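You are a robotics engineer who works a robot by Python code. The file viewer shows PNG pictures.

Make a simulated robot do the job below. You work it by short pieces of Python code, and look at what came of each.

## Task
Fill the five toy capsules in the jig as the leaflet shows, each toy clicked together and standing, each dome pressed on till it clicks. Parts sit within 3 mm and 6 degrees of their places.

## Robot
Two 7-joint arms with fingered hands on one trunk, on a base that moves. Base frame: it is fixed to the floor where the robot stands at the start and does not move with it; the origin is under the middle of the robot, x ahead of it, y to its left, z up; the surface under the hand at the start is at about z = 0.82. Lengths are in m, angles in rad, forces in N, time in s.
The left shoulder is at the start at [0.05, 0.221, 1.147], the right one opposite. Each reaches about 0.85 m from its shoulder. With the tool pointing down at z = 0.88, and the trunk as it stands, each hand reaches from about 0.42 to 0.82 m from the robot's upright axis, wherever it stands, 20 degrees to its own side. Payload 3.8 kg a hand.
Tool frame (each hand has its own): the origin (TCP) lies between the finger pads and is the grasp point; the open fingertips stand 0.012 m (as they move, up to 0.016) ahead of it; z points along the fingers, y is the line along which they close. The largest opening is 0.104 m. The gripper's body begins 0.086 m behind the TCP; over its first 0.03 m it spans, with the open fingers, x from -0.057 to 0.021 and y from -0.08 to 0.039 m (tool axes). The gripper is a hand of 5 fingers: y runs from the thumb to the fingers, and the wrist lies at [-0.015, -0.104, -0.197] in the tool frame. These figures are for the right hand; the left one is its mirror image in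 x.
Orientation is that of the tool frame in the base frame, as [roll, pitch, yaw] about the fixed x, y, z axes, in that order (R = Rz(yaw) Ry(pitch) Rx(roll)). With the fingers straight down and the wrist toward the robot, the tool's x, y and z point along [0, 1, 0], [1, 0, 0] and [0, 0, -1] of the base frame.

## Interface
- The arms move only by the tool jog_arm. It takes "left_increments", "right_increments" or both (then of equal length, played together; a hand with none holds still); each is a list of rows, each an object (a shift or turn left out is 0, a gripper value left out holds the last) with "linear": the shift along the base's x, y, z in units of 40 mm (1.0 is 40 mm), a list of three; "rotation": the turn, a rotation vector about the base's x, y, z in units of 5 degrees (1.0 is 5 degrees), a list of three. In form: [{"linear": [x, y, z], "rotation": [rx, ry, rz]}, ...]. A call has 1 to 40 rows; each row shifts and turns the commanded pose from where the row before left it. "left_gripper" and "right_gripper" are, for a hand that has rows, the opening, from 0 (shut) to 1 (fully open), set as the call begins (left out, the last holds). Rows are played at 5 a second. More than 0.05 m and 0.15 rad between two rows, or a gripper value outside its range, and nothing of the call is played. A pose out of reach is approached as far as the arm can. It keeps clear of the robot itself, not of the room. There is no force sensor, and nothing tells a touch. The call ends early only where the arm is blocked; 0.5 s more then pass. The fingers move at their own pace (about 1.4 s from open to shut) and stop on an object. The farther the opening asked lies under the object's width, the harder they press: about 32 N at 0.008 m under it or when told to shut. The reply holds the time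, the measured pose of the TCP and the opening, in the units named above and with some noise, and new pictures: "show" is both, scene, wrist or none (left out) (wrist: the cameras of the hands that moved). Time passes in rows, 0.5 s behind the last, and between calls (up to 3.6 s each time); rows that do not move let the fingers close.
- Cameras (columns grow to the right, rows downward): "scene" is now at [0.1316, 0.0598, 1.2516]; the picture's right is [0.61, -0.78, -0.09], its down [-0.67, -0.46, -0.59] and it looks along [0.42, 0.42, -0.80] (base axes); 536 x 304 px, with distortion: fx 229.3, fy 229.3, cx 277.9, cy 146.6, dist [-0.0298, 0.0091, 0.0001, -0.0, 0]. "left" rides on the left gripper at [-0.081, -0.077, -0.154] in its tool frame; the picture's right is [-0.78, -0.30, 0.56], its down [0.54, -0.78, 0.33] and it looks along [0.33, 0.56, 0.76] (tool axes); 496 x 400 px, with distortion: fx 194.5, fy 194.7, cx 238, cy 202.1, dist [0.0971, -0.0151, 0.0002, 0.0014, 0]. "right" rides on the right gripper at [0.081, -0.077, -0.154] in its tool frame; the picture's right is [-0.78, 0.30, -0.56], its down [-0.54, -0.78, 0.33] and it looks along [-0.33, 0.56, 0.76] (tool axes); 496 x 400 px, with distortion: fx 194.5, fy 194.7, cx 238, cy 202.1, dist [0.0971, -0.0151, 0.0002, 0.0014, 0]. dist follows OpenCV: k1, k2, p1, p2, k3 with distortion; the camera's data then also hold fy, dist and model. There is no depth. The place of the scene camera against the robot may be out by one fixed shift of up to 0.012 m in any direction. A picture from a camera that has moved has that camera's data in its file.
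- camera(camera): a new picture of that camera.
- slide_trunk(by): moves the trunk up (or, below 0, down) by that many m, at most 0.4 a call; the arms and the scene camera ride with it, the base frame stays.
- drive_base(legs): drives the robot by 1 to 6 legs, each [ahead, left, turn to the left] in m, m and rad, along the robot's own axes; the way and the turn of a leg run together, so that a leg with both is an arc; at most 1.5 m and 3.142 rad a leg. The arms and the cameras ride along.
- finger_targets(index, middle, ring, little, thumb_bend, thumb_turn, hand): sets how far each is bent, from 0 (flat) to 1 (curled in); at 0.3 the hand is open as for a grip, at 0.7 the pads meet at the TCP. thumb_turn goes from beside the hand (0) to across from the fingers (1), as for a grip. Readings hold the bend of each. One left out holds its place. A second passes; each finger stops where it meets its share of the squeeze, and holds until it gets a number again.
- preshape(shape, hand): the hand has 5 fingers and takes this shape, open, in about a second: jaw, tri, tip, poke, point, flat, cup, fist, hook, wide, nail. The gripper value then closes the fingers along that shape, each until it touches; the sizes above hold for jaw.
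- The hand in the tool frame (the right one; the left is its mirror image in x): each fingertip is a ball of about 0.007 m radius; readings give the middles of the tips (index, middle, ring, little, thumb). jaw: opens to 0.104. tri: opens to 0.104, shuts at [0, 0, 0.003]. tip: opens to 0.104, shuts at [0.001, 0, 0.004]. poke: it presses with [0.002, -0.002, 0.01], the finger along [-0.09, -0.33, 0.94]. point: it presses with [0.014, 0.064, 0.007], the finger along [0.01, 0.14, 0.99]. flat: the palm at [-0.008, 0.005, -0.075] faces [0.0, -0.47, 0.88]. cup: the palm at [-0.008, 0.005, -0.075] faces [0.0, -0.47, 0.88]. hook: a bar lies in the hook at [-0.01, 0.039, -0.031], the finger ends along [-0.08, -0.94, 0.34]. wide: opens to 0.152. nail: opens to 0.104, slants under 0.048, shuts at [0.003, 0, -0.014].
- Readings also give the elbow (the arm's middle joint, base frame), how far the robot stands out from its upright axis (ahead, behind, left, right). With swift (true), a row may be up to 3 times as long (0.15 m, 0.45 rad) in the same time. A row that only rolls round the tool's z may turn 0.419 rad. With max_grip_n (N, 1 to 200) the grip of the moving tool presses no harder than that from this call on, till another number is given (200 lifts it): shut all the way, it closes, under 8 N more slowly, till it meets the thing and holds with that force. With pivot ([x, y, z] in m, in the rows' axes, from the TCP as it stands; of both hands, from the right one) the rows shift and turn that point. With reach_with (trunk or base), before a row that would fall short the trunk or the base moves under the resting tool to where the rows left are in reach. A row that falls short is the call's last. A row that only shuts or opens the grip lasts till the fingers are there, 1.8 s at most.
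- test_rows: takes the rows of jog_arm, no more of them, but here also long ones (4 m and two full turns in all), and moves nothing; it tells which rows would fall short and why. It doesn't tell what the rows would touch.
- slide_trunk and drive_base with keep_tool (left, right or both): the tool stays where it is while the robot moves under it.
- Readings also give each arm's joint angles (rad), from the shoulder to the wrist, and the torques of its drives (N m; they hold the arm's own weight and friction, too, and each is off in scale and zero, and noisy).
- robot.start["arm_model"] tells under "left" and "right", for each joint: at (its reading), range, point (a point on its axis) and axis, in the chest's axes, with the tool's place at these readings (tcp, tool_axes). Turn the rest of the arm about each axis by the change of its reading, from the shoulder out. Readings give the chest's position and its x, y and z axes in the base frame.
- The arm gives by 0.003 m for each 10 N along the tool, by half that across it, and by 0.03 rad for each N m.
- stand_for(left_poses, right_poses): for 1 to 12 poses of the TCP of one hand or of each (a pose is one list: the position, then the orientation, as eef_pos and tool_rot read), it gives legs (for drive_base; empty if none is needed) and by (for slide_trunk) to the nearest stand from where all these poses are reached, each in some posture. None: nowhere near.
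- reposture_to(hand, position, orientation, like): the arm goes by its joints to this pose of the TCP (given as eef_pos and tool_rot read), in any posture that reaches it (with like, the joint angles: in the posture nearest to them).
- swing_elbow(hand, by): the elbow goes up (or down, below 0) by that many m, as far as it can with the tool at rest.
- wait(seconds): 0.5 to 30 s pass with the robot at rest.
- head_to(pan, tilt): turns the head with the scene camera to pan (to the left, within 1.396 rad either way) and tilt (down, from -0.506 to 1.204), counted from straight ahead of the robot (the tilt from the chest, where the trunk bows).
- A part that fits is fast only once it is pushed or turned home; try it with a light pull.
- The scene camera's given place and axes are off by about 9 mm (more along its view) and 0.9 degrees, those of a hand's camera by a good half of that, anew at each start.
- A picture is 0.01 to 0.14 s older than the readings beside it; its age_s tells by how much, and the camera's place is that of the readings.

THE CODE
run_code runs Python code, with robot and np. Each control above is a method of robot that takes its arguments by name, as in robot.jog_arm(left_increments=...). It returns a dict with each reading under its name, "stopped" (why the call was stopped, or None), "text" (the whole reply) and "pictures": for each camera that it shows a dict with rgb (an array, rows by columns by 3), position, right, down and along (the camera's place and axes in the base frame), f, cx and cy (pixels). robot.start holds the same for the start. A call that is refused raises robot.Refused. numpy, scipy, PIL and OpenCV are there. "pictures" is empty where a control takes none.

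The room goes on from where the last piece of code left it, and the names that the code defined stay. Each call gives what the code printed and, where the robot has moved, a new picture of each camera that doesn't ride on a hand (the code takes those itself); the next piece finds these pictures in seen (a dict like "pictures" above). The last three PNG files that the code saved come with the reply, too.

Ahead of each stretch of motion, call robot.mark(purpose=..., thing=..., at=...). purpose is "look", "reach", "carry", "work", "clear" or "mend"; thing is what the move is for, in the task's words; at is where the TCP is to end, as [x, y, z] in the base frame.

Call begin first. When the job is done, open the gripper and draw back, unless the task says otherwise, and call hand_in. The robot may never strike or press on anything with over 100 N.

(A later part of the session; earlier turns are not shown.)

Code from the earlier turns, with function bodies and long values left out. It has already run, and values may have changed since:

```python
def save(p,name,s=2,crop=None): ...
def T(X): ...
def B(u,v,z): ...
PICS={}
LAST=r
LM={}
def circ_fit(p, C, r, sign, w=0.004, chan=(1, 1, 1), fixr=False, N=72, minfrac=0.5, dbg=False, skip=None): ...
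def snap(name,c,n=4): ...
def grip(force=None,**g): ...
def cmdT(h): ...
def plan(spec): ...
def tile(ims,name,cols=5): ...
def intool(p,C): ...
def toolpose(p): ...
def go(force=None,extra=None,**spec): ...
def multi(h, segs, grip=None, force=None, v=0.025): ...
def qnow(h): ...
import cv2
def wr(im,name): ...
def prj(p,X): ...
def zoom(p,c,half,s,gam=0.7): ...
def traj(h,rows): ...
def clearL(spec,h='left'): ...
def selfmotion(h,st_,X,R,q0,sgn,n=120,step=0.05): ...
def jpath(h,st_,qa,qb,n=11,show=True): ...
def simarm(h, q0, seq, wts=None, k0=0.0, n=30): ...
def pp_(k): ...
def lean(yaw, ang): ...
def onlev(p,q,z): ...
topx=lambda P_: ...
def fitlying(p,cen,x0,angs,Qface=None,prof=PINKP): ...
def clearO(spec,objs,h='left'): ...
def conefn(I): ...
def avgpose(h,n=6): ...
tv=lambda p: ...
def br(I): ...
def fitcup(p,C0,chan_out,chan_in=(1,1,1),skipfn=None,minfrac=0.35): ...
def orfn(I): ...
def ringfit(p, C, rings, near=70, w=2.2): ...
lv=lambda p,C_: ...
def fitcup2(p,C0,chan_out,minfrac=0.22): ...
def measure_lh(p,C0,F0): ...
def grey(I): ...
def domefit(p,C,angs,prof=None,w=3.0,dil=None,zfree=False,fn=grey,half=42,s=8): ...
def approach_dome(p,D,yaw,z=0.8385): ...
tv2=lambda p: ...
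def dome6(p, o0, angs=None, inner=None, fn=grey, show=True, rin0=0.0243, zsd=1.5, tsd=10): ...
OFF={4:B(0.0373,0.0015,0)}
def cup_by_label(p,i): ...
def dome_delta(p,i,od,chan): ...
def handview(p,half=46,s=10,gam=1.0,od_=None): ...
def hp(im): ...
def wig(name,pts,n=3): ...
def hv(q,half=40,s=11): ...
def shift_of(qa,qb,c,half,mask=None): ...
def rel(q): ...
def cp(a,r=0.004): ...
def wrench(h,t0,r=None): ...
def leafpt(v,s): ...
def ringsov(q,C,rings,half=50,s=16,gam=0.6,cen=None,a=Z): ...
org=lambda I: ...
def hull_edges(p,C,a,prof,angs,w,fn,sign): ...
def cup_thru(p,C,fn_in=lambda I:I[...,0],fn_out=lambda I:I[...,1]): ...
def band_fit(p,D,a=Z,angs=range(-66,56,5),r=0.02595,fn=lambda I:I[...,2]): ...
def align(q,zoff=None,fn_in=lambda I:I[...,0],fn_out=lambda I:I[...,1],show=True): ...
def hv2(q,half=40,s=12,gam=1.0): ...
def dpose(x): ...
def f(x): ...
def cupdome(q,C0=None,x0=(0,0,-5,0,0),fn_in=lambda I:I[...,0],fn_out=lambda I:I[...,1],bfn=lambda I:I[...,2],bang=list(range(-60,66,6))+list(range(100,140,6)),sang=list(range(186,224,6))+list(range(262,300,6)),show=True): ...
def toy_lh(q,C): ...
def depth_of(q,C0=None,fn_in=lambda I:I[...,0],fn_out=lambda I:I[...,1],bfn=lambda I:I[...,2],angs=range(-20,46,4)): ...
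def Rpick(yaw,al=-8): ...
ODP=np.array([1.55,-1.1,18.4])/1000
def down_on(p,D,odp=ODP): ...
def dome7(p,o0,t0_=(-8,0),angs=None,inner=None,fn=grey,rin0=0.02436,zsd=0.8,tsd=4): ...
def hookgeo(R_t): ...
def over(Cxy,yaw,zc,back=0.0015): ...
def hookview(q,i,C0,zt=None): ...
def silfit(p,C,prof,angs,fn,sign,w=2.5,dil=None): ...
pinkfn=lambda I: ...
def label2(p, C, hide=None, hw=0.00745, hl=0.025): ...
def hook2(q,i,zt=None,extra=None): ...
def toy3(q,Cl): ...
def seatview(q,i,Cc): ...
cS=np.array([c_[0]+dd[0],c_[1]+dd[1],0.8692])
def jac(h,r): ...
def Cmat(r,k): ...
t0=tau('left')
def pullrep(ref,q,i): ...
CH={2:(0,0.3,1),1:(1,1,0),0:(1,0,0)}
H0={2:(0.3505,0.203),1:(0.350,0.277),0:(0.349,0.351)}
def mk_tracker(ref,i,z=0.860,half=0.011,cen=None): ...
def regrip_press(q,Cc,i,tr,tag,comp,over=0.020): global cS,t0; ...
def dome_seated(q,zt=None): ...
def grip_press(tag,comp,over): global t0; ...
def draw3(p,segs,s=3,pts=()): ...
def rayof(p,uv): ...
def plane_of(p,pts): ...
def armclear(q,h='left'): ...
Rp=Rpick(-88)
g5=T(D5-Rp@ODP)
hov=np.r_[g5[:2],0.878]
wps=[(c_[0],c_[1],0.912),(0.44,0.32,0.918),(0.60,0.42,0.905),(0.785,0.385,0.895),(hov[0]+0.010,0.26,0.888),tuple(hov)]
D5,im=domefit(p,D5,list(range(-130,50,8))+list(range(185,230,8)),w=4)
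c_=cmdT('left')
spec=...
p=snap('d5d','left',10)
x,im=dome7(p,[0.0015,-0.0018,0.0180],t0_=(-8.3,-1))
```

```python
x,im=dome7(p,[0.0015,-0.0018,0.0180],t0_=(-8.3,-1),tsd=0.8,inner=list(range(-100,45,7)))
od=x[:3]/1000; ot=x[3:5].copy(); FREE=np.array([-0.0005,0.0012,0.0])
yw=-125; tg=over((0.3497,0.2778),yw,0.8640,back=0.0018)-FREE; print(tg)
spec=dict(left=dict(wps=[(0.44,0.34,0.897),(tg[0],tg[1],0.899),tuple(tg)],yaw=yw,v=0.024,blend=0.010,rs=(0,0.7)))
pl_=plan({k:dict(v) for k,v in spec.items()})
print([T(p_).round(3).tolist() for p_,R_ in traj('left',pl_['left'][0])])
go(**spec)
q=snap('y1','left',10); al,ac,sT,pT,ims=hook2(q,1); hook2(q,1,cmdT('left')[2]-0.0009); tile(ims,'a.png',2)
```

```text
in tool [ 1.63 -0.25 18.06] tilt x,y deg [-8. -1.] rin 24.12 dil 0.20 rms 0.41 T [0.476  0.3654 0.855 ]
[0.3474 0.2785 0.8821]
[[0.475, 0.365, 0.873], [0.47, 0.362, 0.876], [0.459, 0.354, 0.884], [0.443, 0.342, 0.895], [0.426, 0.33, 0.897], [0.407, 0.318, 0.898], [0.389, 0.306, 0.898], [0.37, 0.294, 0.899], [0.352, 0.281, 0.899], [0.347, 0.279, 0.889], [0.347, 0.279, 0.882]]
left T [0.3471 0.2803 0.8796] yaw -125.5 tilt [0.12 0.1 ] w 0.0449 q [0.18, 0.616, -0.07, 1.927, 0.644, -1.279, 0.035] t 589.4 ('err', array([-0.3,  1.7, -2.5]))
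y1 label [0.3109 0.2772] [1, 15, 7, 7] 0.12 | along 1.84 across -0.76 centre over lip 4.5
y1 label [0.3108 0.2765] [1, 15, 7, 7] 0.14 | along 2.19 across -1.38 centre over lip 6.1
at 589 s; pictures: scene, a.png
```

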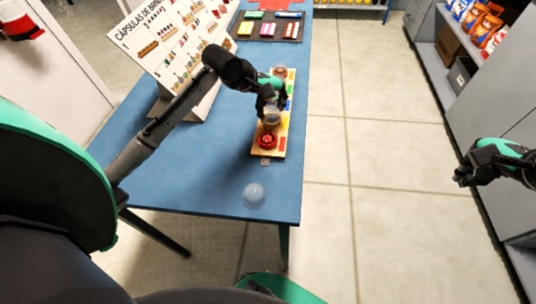

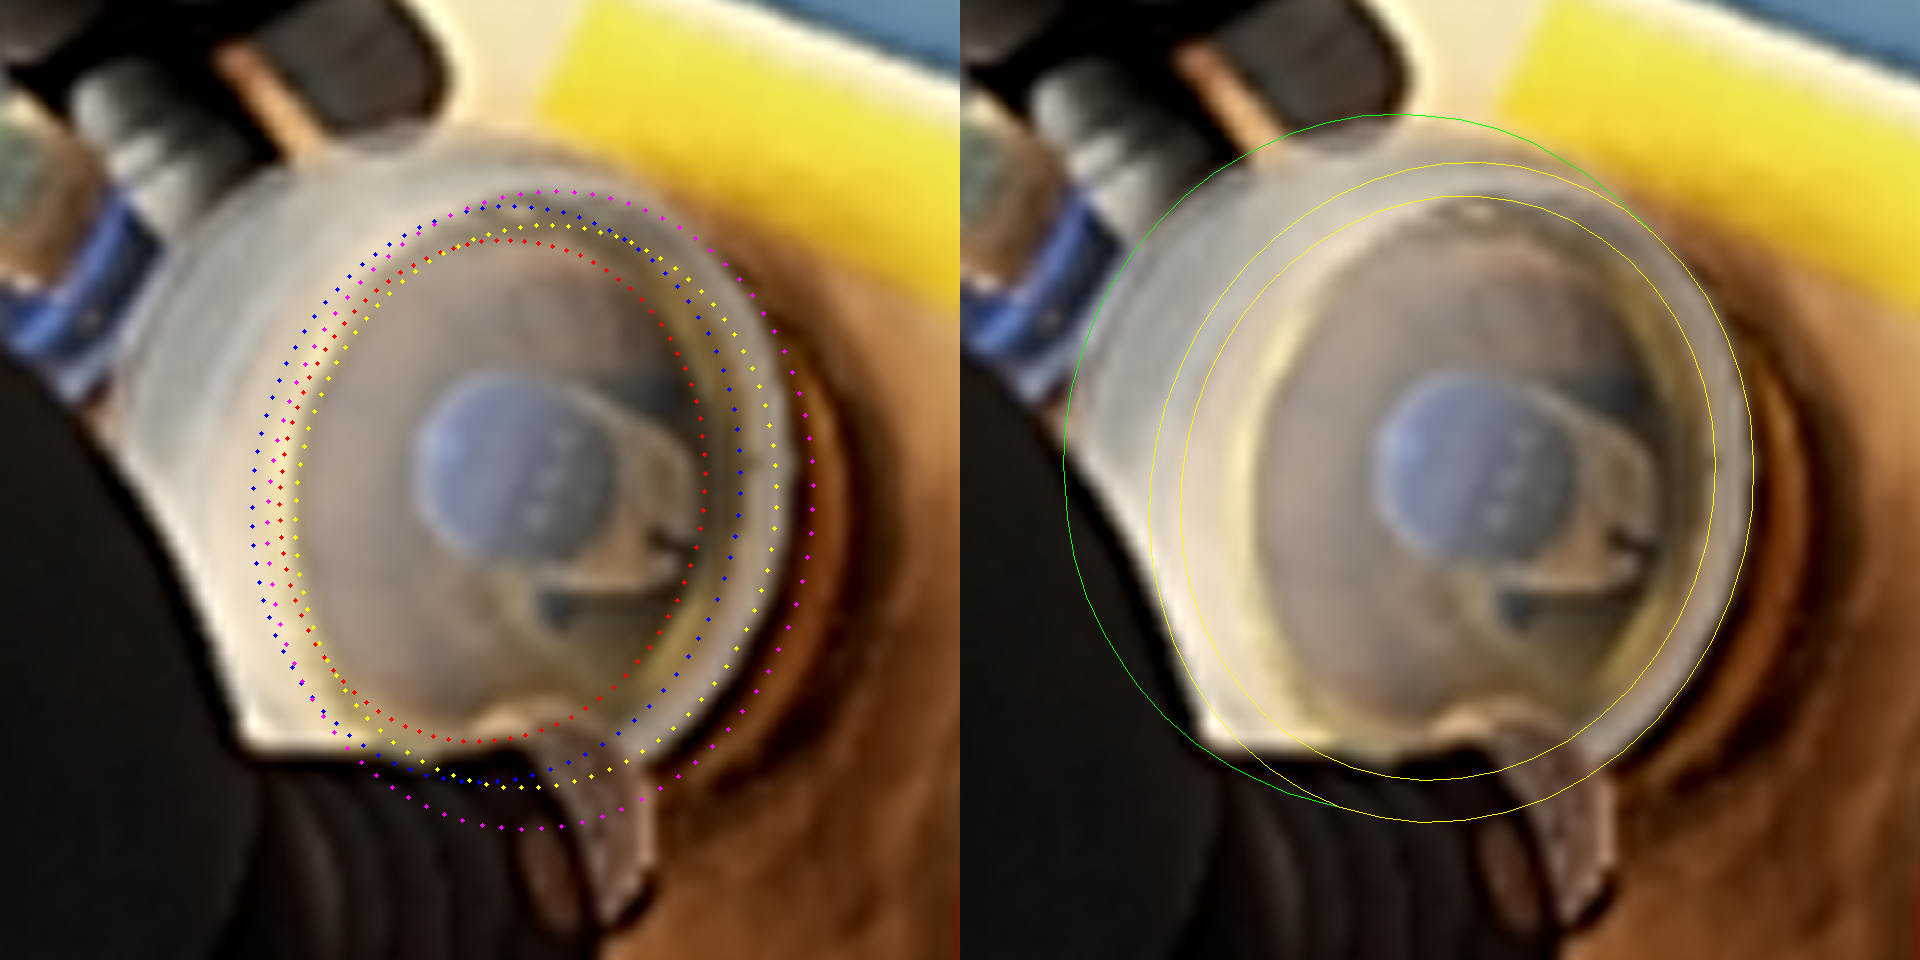

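```python
toy1=mk_tracker(q,1,z=0.855,half=0.011)
robot.mark(purpose='work',thing='fourth dome on the yellow capsule',at=[float(x) for x in B(0.349,0.276,0.8755)])
c_=cmdT('left'); n1=c_+(0.0*sT-0.4*pT)/1000
multi('left',[([(n1[0],n1[1],c_[2]-0.0012)],None,1),([(n1[0],n1[1],0.8762)],None,3)])
q=snap('y2','left',10); al,ac,sT,pT,ims=hook2(q,1,None,toy1); hook2(q,1,cmdT('left')[2]-0.0012,toy1); tile(ims,'a.png',2)
```

```text
left T [0.3474 0.2792 0.8749] yaw -125.5 tilt [0.11 0.02] w 0.0449 q [0.178, 0.611, -0.077, 1.916, 0.637, -1.267, 0.031] t 590.6 ('err', array([ 0.3,  0.9, -1.3]))
y2 label [0.3115 0.2769] [3, 15, 7, 7] 0.11 | along 1.48 across -0.03 centre over lip -0.2 | by toy along 1.71 across 0.05; toy-label along 0.23 across 0.08
y2 label [0.3115 0.2768] [3, 15, 7, 7] 0.11 | along 1.50 across -0.07 centre over lip -0.1 | by toy along 1.76 across 0.00; toy-label along 0.26 across 0.07
at 591 s; pictures: scene, a.png
```

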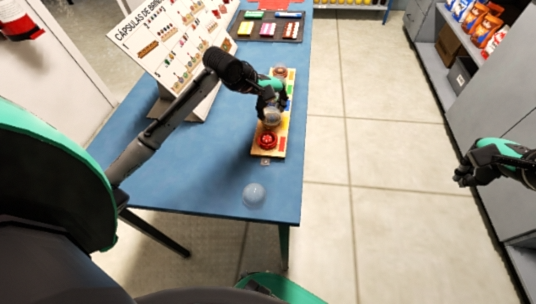

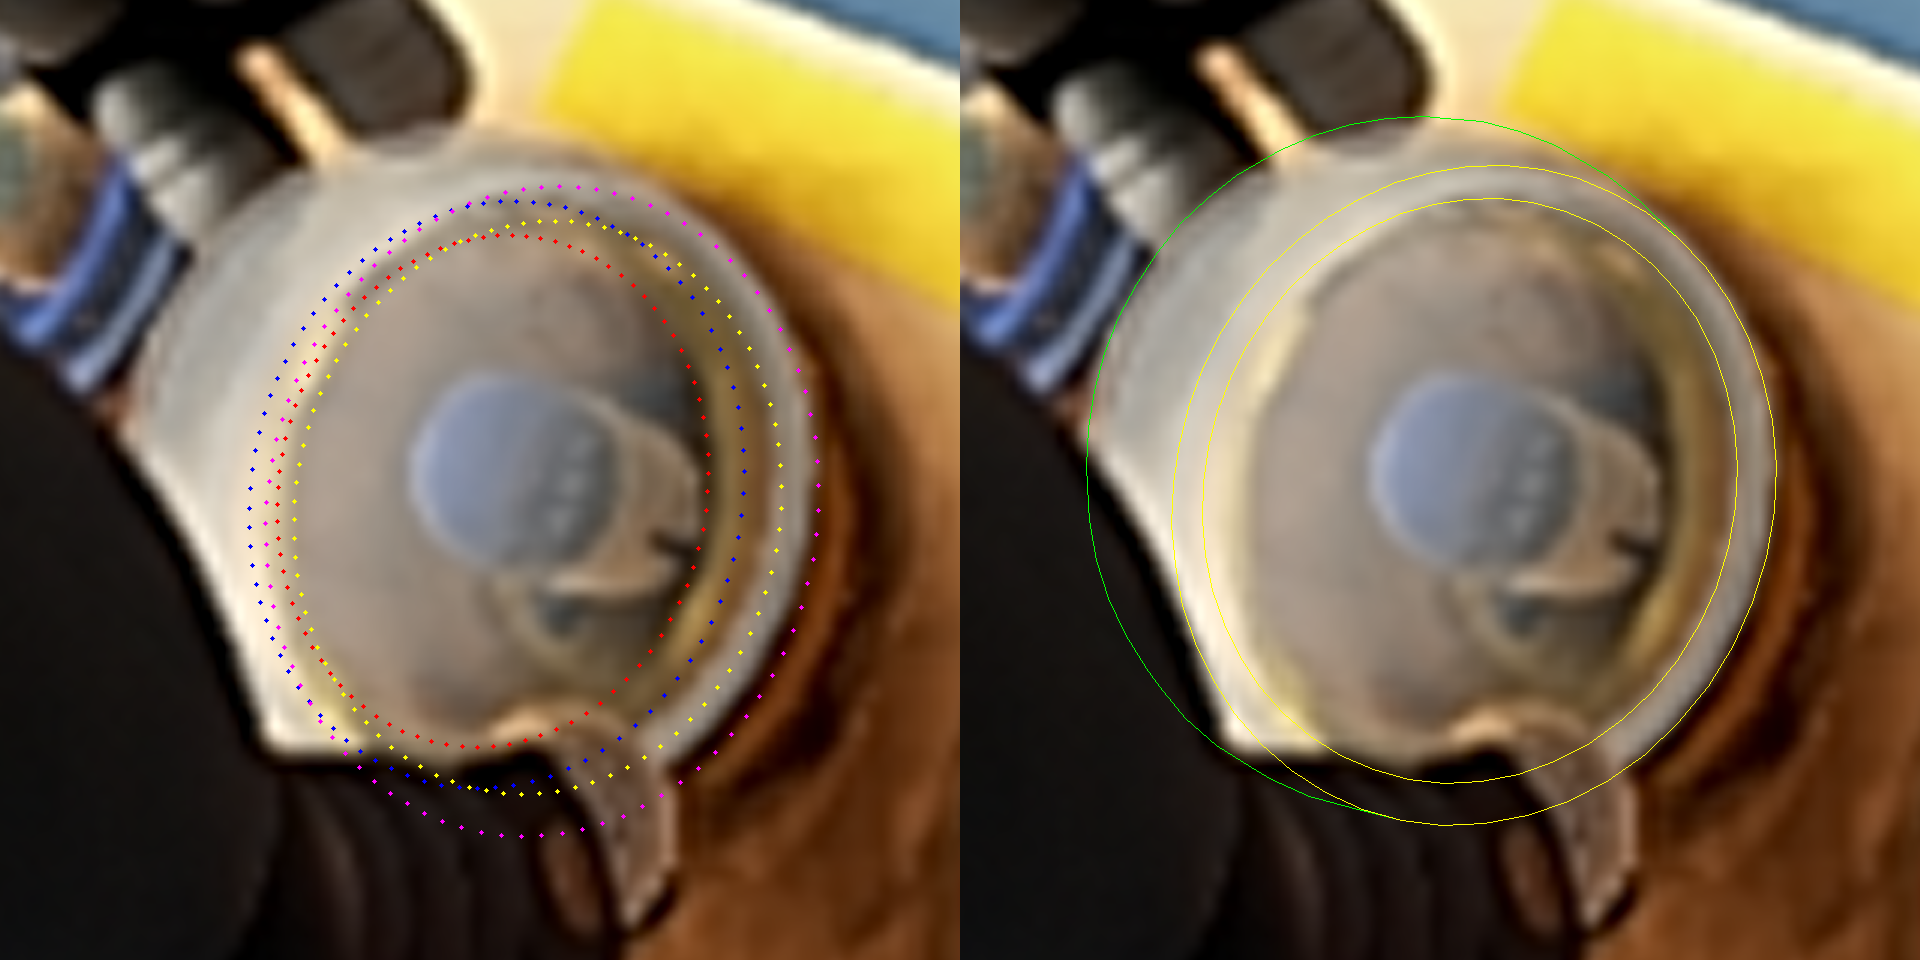

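```python
c_=cmdT('left'); n1=c_+(2.7*sT-0.1*pT)/1000
multi('left',[([tuple(n1)],None,4)])
q=snap('y3','left',10); al,ac,sT,pT,ims=hook2(q,1,None,toy1); hook2(q,1,cmdT('left')[2]-0.0012,toy1); tile(ims,'a.png',2)
```

```text
left T [0.3485 0.278  0.8735] yaw -125.4 tilt [-0.01  0.14] w 0.0445 q [0.178, 0.614, -0.073, 1.908, 0.644, -1.262, 0.024] t 591.7 ('err', array([-0.5,  1.6, -2.7]))
y3 label [0.3106 0.2771] [4, 15, 7, 7] 0.13 | along -0.93 across -0.40 centre over lip -1.5 | by toy along -0.29 across 0.14; toy-label along 0.64 across 0.54
y3 label [0.3104 0.2764] [4, 15, 7, 7] 0.14 | along -0.57 across -0.99 centre over lip -0.1 | by toy along 0.48 across -0.42; toy-label along 1.05 across 0.57
at 592 s; pictures: scene, a.png
```

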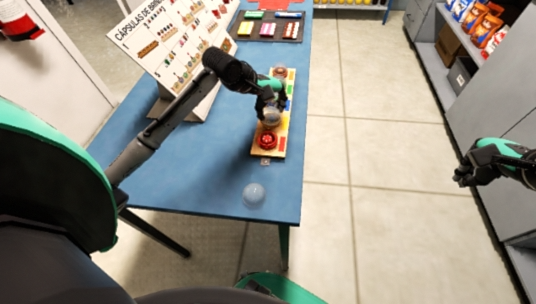

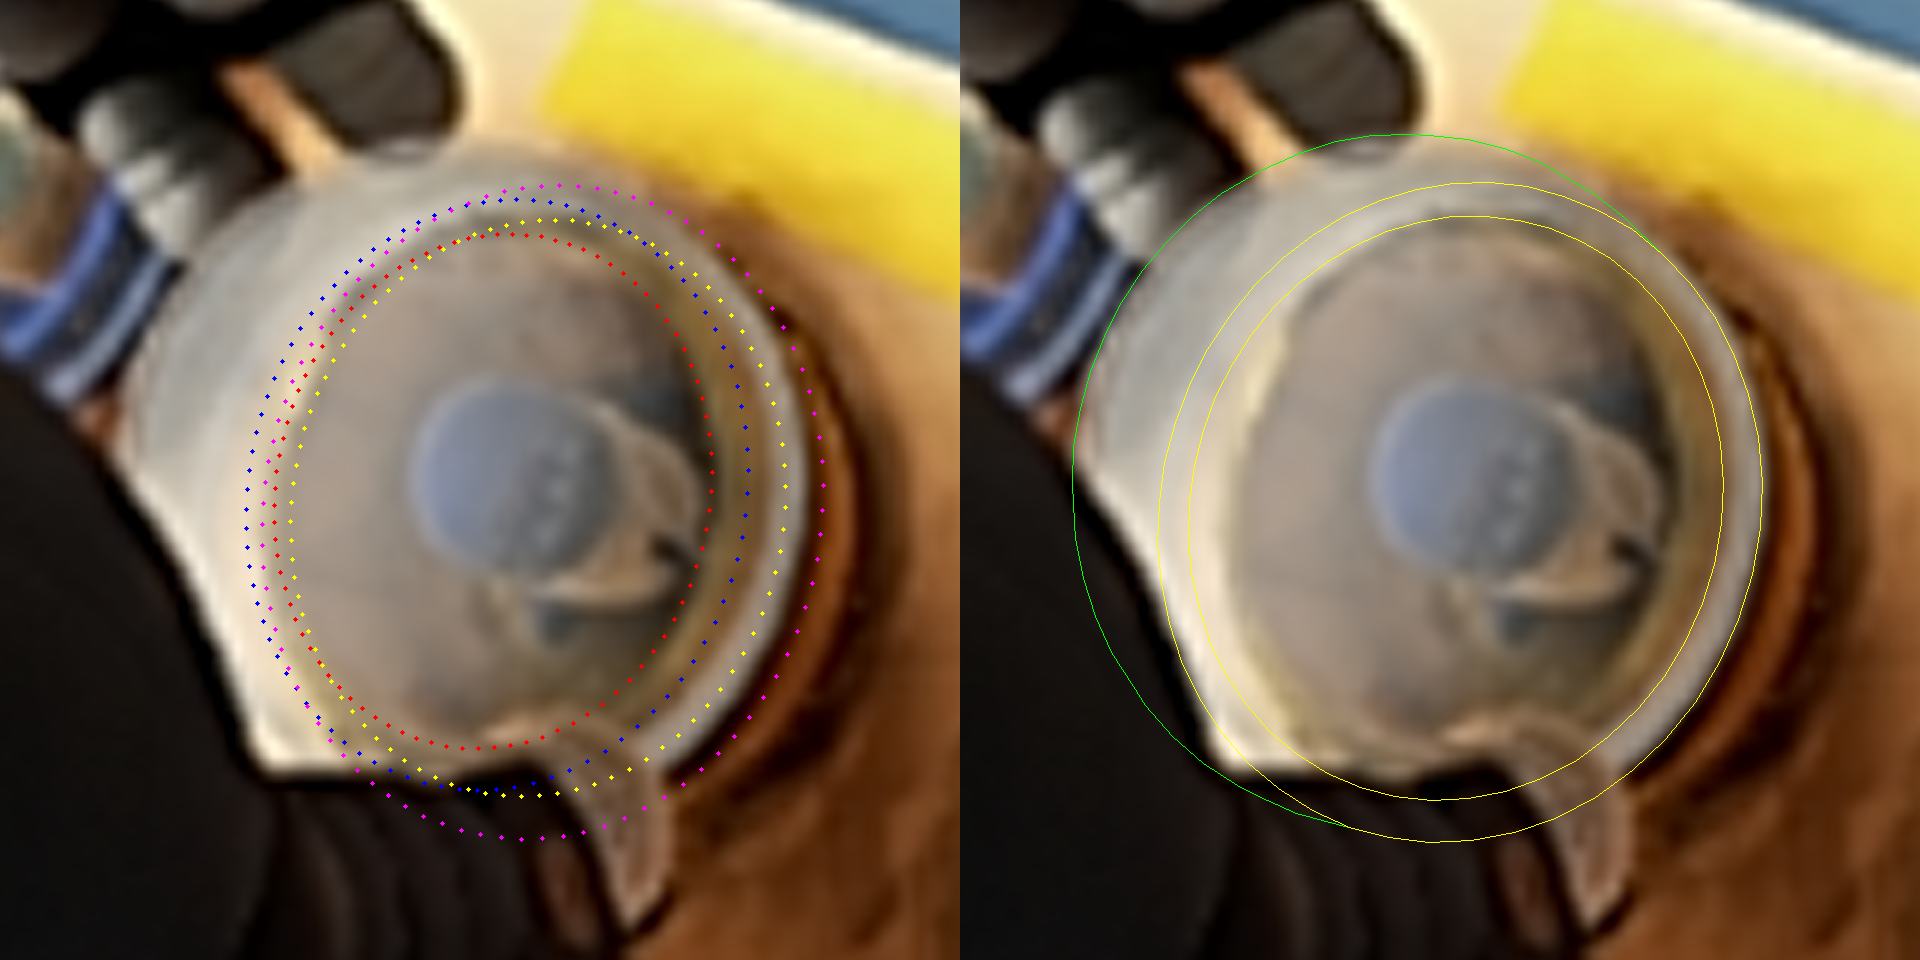

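```python
Cc=toy1(q,np.r_[(label2(q,LM['l1'])[0]+OFF[1])[:2],0.857])
grip(force=4,left=0.57)
q=snap('y4','left',12); Cc=toy1(q,Cc); tile(seatview(q,1,Cc),'a.png',2)
D,rms=dome_seated(q,0.8745); print((intool(q,D)*1000).round(2),rms)
```

```text
left T [0.3485 0.278  0.8736] yaw -125.4 tilt [0.   0.13] w 0.0596 q [0.18, 0.614, -0.073, 1.908, 0.644, -1.262, 0.024] t 593.3 ('err', array([-0.6,  1.6, -2.6]))
   tips [[-0.0087, 0.0368, 0.0043], [0.009, 0.038, 0.0039], [0.0008, -0.0371, 0.003]]
cup [0.35   0.2775 0.857 ] in tool [ 1.48 -0.49 16.56]
[ 0.97 -0.54 23.  ] 0.22478524656803273
at 593 s; pictures: scene, a.png
```

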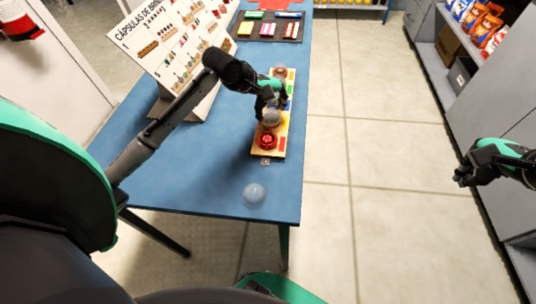

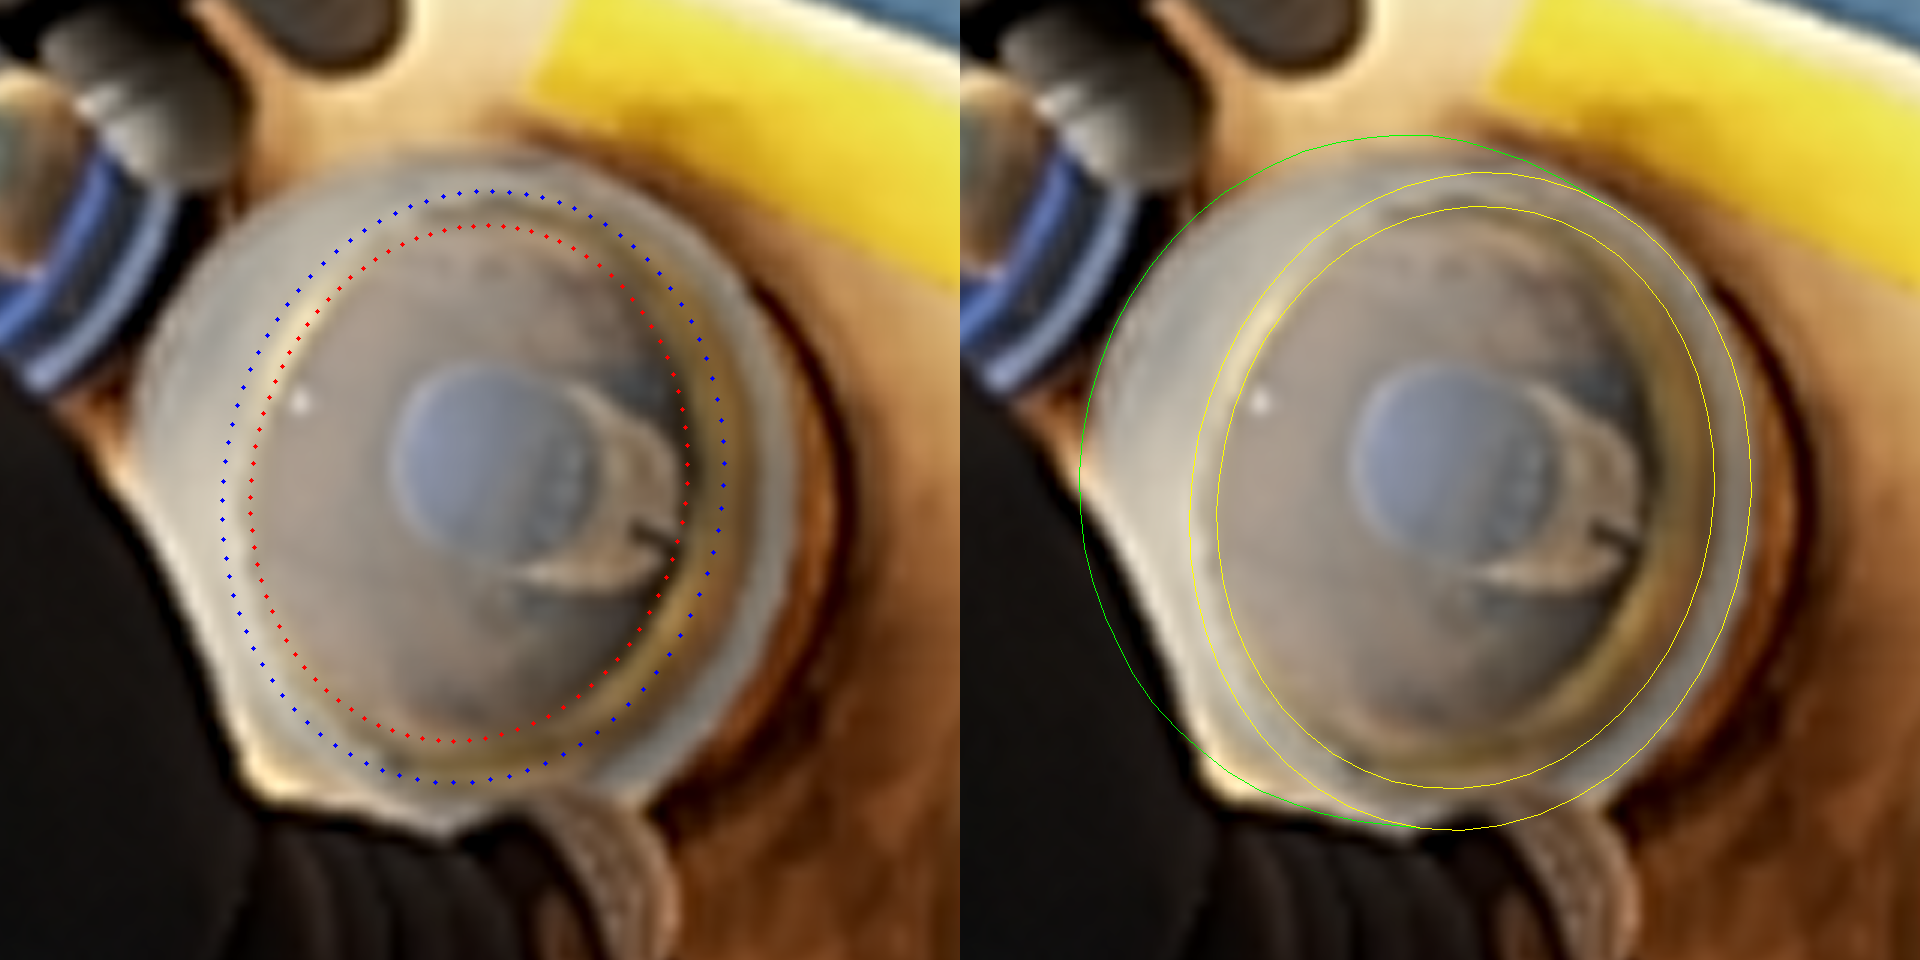

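```python
def recentre(q,ct,zc,tag):
    global cS
    t_,R_t=toolpose(q); c_=cmdT('left')
    dd=T(R_t@np.r_[np.array(ct[:2])-np.array([-0.1,-1.5]),0])/1000
    cS=np.array([c_[0]+dd[0],c_[1]+dd[1],zc])
    multi('left',[([(cS[0],cS[1],c_[2]-0.002),tuple(cS)],None,3)])
    q=snap(tag+'a','left',6); D,rms=dome_seated(q,0.8688); ct=intool(q,D)*1000; print('dome in tool',ct.round(2),round(rms,2))
    return q,np.linalg.norm(ct[:2]-[-0.1,-1.5])<1.9
q,ok=recentre(q,(1.1,-0.6),0.8702,'y5')
if ok:
    comp=np.array([0.11,0.10,-1.]); qd,q=grip_press('y5',comp,0.020); tile([hv2(qd),hv2(q)],'a.png',2)
else: tile([hv2(q)],'a.png',1)
```

```text
left T [0.3485 0.2747 0.8693] yaw -125.5 tilt [-0.03  0.08] w 0.0596 q [0.178, 0.611, -0.079, 1.894, 0.641, -1.248, 0.017] t 594.2 ('err', array([-1. , -0.2, -0.9]))
dome in tool [-0.2  -1.99 17.3 ] 0.18
left T [0.3485 0.2749 0.8693] yaw -125.5 tilt [-0.02  0.09] w 0.0485 q [0.176, 0.611, -0.079, 1.895, 0.641, -1.248, 0.017] t 595.4 ('err', array([-1. , -0. , -0.9]))
   tips [[-0.0095, 0.0318, 0.0047], [0.0094, 0.0305, 0.0041], [-0.0004, -0.0326, 0.0026]]
left T [0.3492 0.2758 0.8658] yaw -125.4 tilt [-0.4  -0.97] w 0.0427 q [0.159, 0.607, -0.073, 1.89, 0.634, -1.213, 0.012] t 597.4 ('err', array([-2.5, -1.1, 15.6]))
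force [-0.2 -0.  24.9]
at 597 s; pictures: scene, a.png
```

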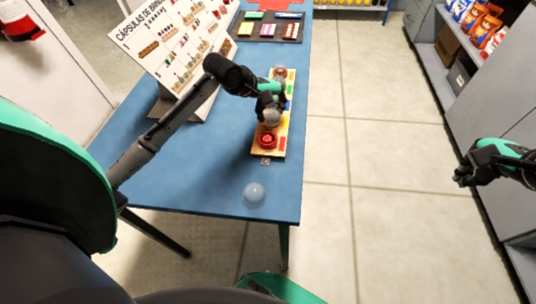

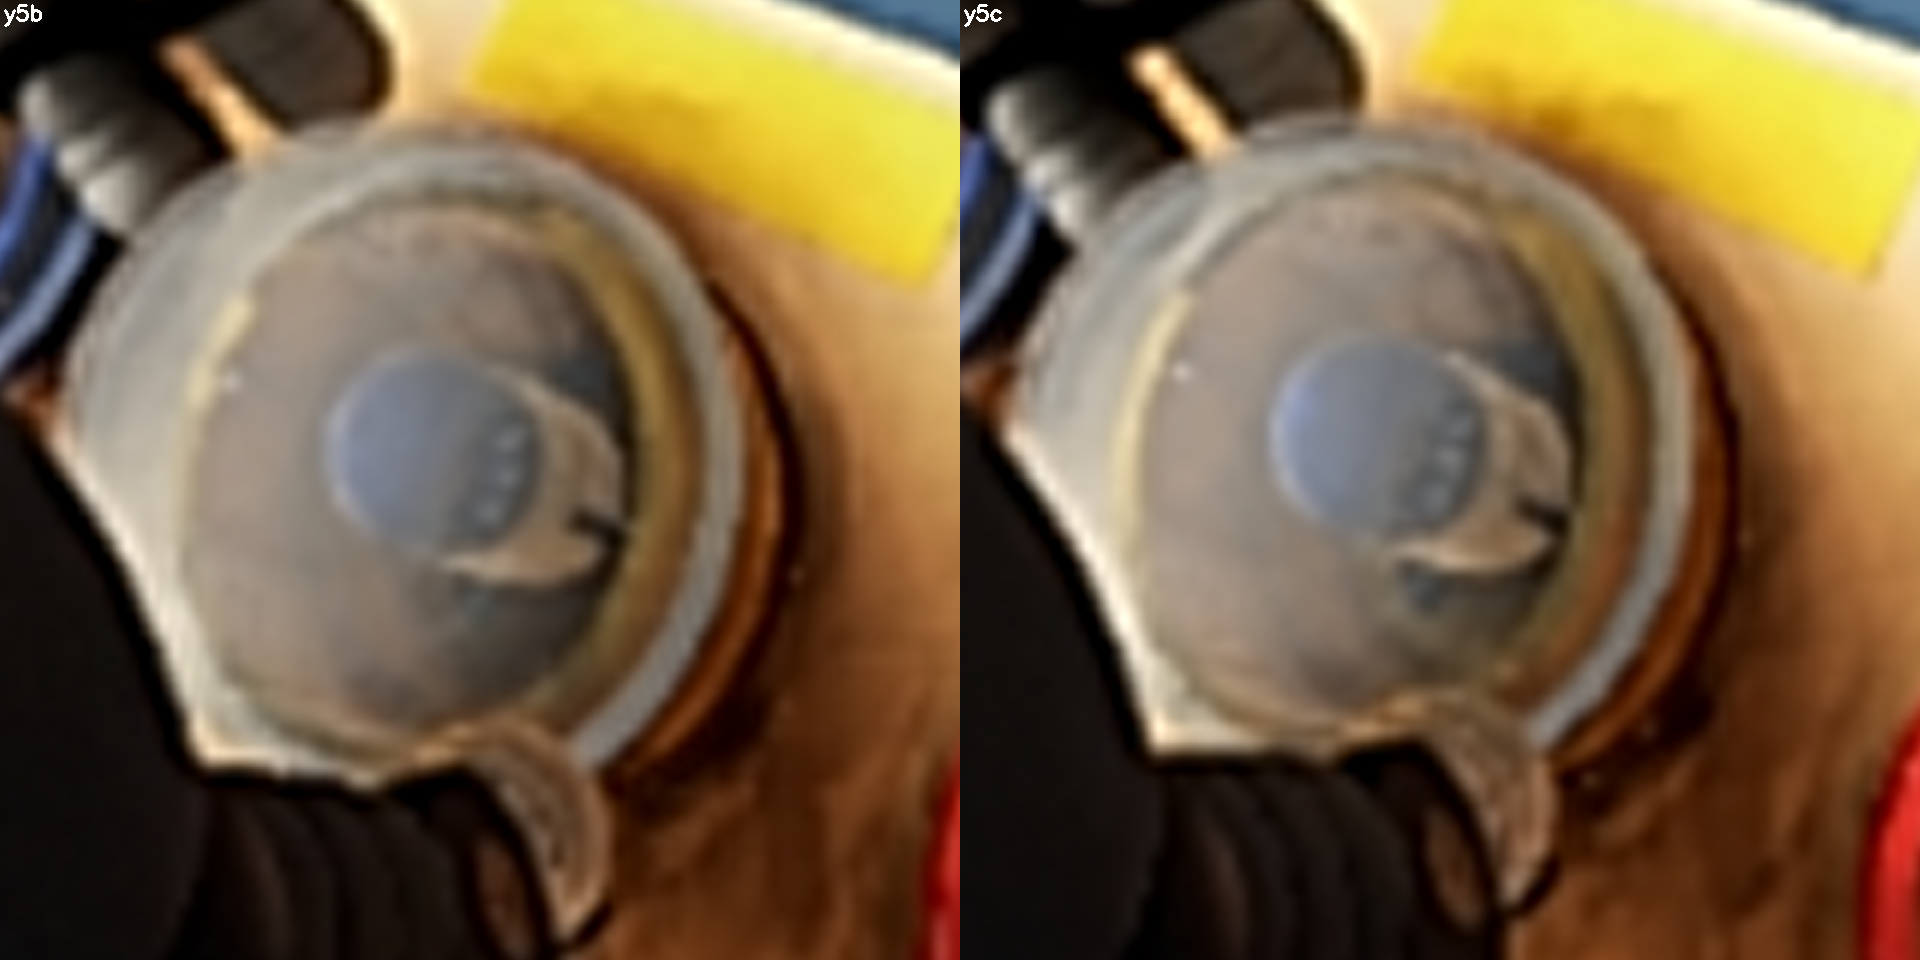

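```python
multi('left',[([tuple(cS+[0,0,0.0002])],None,6),([tuple(cS+[0,0,0.0055])],None,4)])
q=snap('y6','left',10); pullrep(qd,q,1)
tile([hv2(qd),hv2(q)],'a.png',2)
# red cup against its label, from these clear views
for n in ['y1','y2','y3','y4','y5a','y5b','y6']:
    p_=PICS[n]; b=circ_fit(p_,B(*H0[0],0.857),0.0212,1,w=0.003,chan=CH[0],minfrac=0.3,fixr=True); l=label2(p_,LM['l0'])
    print(n,T(b[0]),'off',(T(b[0]-l[0])[:2]*1000).round(2),np.round(b[2:],4),l[1:])
```

```text
left T [0.3496 0.2773 0.8736] yaw -125.5 tilt [-0.01  0.12] w 0.0414 q [0.18, 0.616, -0.075, 1.904, 0.646, -1.26, 0.024] t 599.7 ('err', array([ 0.1,  2.4, -2.1]))
y6 toy px [-0.27 -0.77] label px [0.91 0.43] TCP rise mm 4.2
y1 [0.348 0.352 0.857] off [37.88 -0.4 ] [0.0003 0.7639] ([15, 15, 7, 7], 0.12)
y2 [0.3486 0.3519 0.857 ] off [37.88 -0.34] [0.0003 0.8472] ([15, 15, 7, 7], 0.12)
y3 [0.3475 0.352  0.857 ] off [37.91 -0.31] [0.0003 0.8889] ([15, 15, 7, 7], 0.14)
y4 [0.3472 0.3528 0.857 ] off [37.94 -0.35] [0.0003 0.875 ] ([15, 15, 7, 7], 0.13)
y5a [0.3471 0.3507 0.857 ] off [38.  -0.4] [0.0002 0.8889] ([15, 15, 7, 7], 0.11)
y5b [0.3473 0.3507 0.857 ] off [38.07 -0.44] [0.0002 0.9167] ([15, 15, 7, 7], 0.12)
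y6 [0.3483 0.3526 0.857 ] off [38.15 -0.49] [0.0002 0.9167] ([15, 15, 7, 7], 0.13)
at 600 s; pictures: scene, a.png
```

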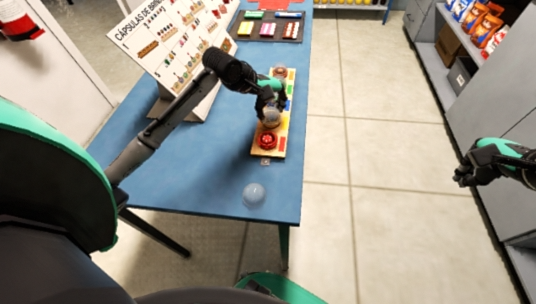

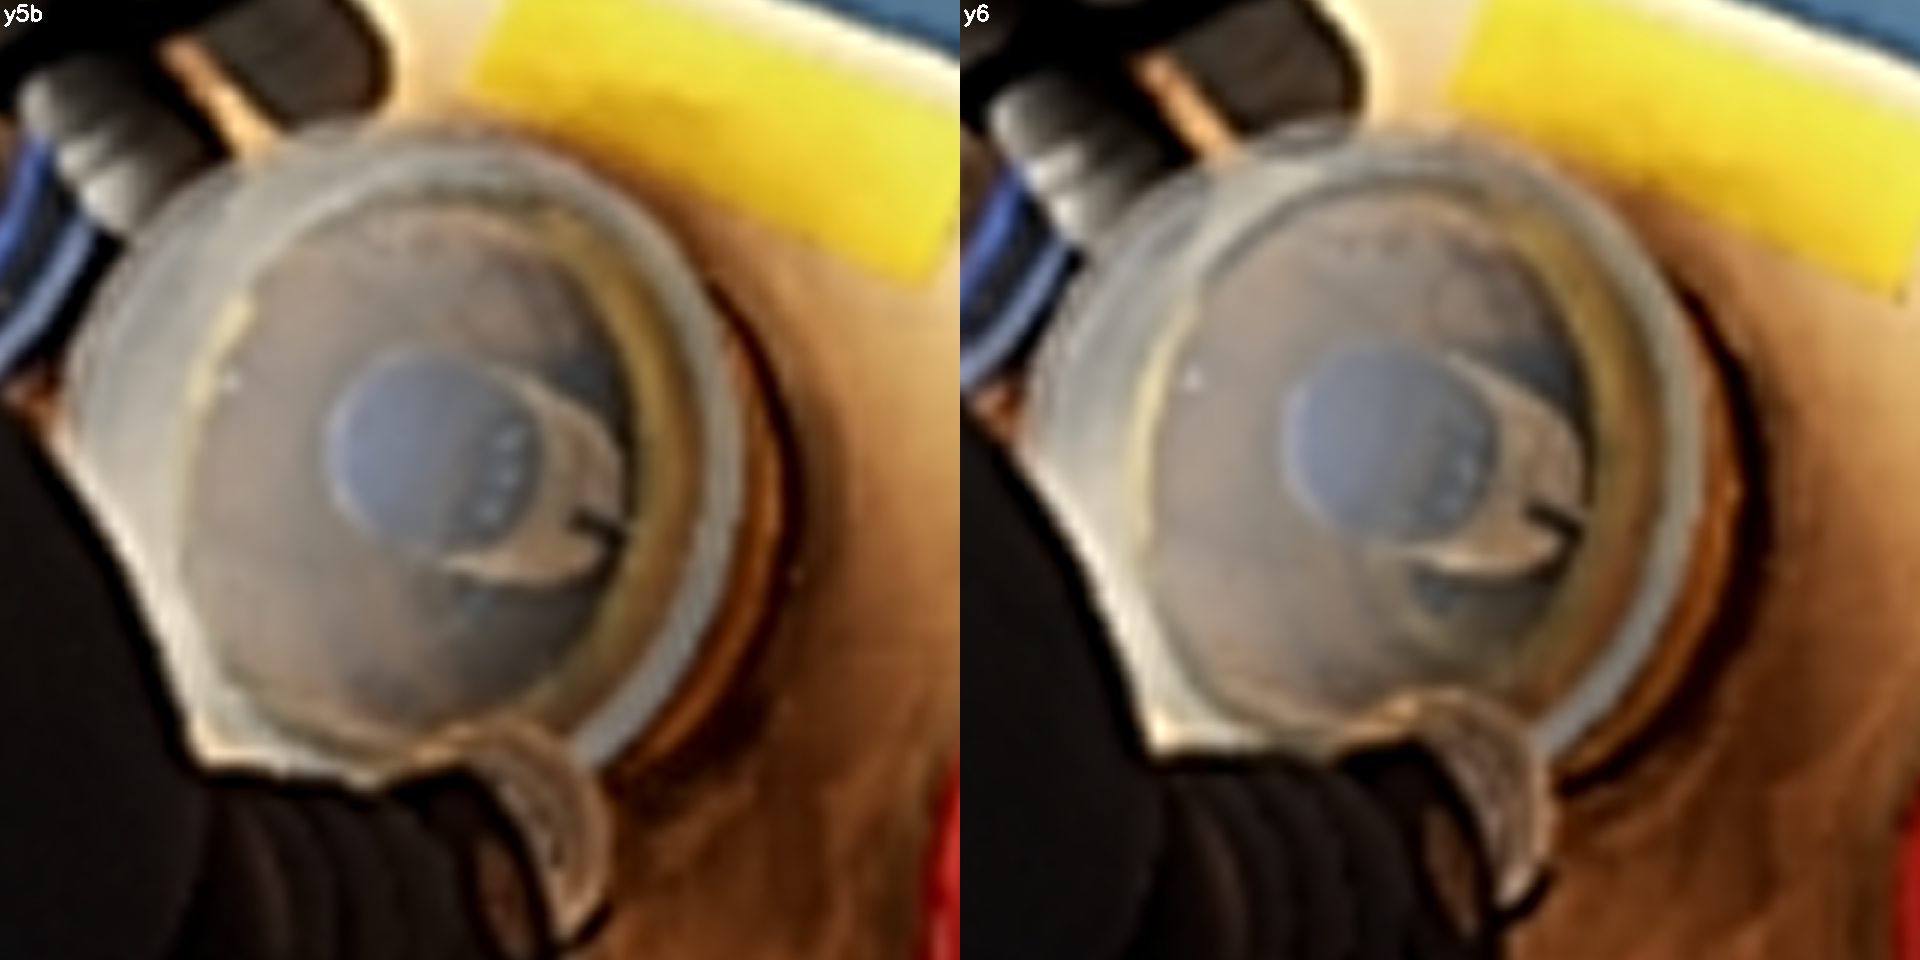

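```python
print([k for k in PICS if k.startswith('y')][-12:])
qa=PICS['y5b']; qb=snap('y6x','left',8)
t_,R_t=toolpose(qa); c=prj(qa,(t_+R_t@np.array([0,-0.001,0.016]))[None])[0]
def zz(q,c,half=44,s=11):
    g=q['rgb'].astype(np.float32); g=g+1.0*(g-cv2.GaussianBlur(g,(0,0),1.3)); qq=dict(q); qq['rgb']=np.clip(g,0,255)
    return zoom(qq,c,half,s,0.9)[0]
tile([zz(qa,c),zz(qb,c)],'a.png',2)
pullrep(qa,qb,1)
print(wrench('left',t0))
```

```text
['y1', 'y2', 'y3', 'y4', 'y5a', 'y5b', 'y5c', 'y6']
y6x toy px [-0.27 -0.77] label px [0.92 0.43] TCP rise mm 4.2
(array([-1.4, -1.4, -2.2]), array([-2.06, -0.61, -1.82, -0.17, -0.2 ,  0.06]))
at 600 s; pictures: a.png
```

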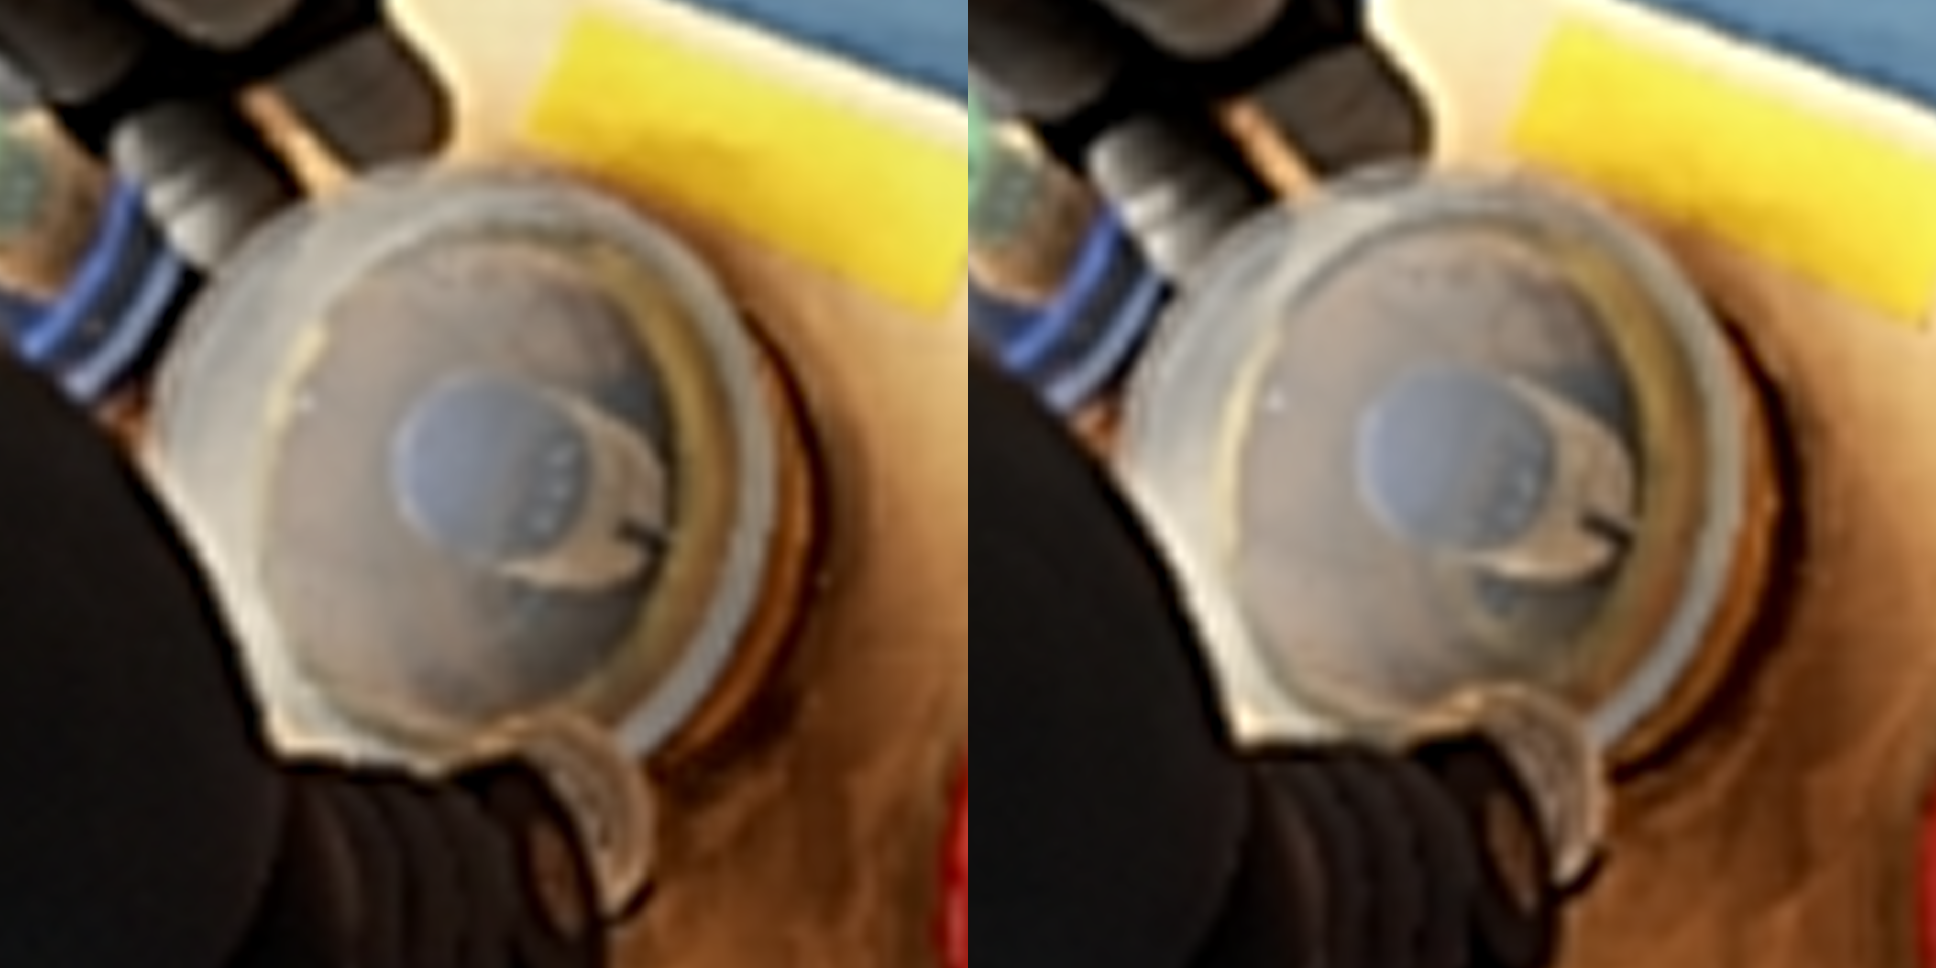

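```python
robot.mark(purpose='clear',thing='yellow capsule',at=[float(x) for x in B(cS[0],cS[1],0.912)])
multi('left',[([(cS[0]-0.0005,cS[1],0.8697)],None,5)],grip=0,force=4)
grip(force=4,left=0.60)
q=snap('y7','left',8)
t_,R_t=toolpose(q); c=prj(q,(t_+R_t@np.array([0,-0.001,0.016]))[None])[0]
tile([zz(PICS['y5a'],c),zz(q,c)],'a.png',2)
pullrep(PICS['y5a'],q,1)
D,rms=dome_seated(q,0.8688); print(T(D),rms)
```

```text
left T [0.3498 0.277  0.8699] yaw -125.4 tilt [0.13 0.08] w 0.0452 q [0.175, 0.613, -0.079, 1.897, 0.641, -1.246, 0.021] t 601.2 ('err', array([0.8, 2.1, 0.2]))
left T [0.3498 0.277  0.87  ] yaw -125.4 tilt [0.13 0.07] w 0.0638 q [0.175, 0.613, -0.079, 1.895, 0.641, -1.246, 0.021] t 602.9 ('err', array([0.8, 2.1, 0.3]))
   tips [[-0.0091, 0.0381, 0.0047], [0.009, 0.0379, 0.0042], [0.0007, -0.0393, 0.0033]]
y7 toy px [-0.04 -1.31] label px [-0.92 -0.71] TCP rise mm 0.7
[0.3493 0.2785 0.8527] 0.15499674772436509
at 603 s; pictures: scene, a.png
```

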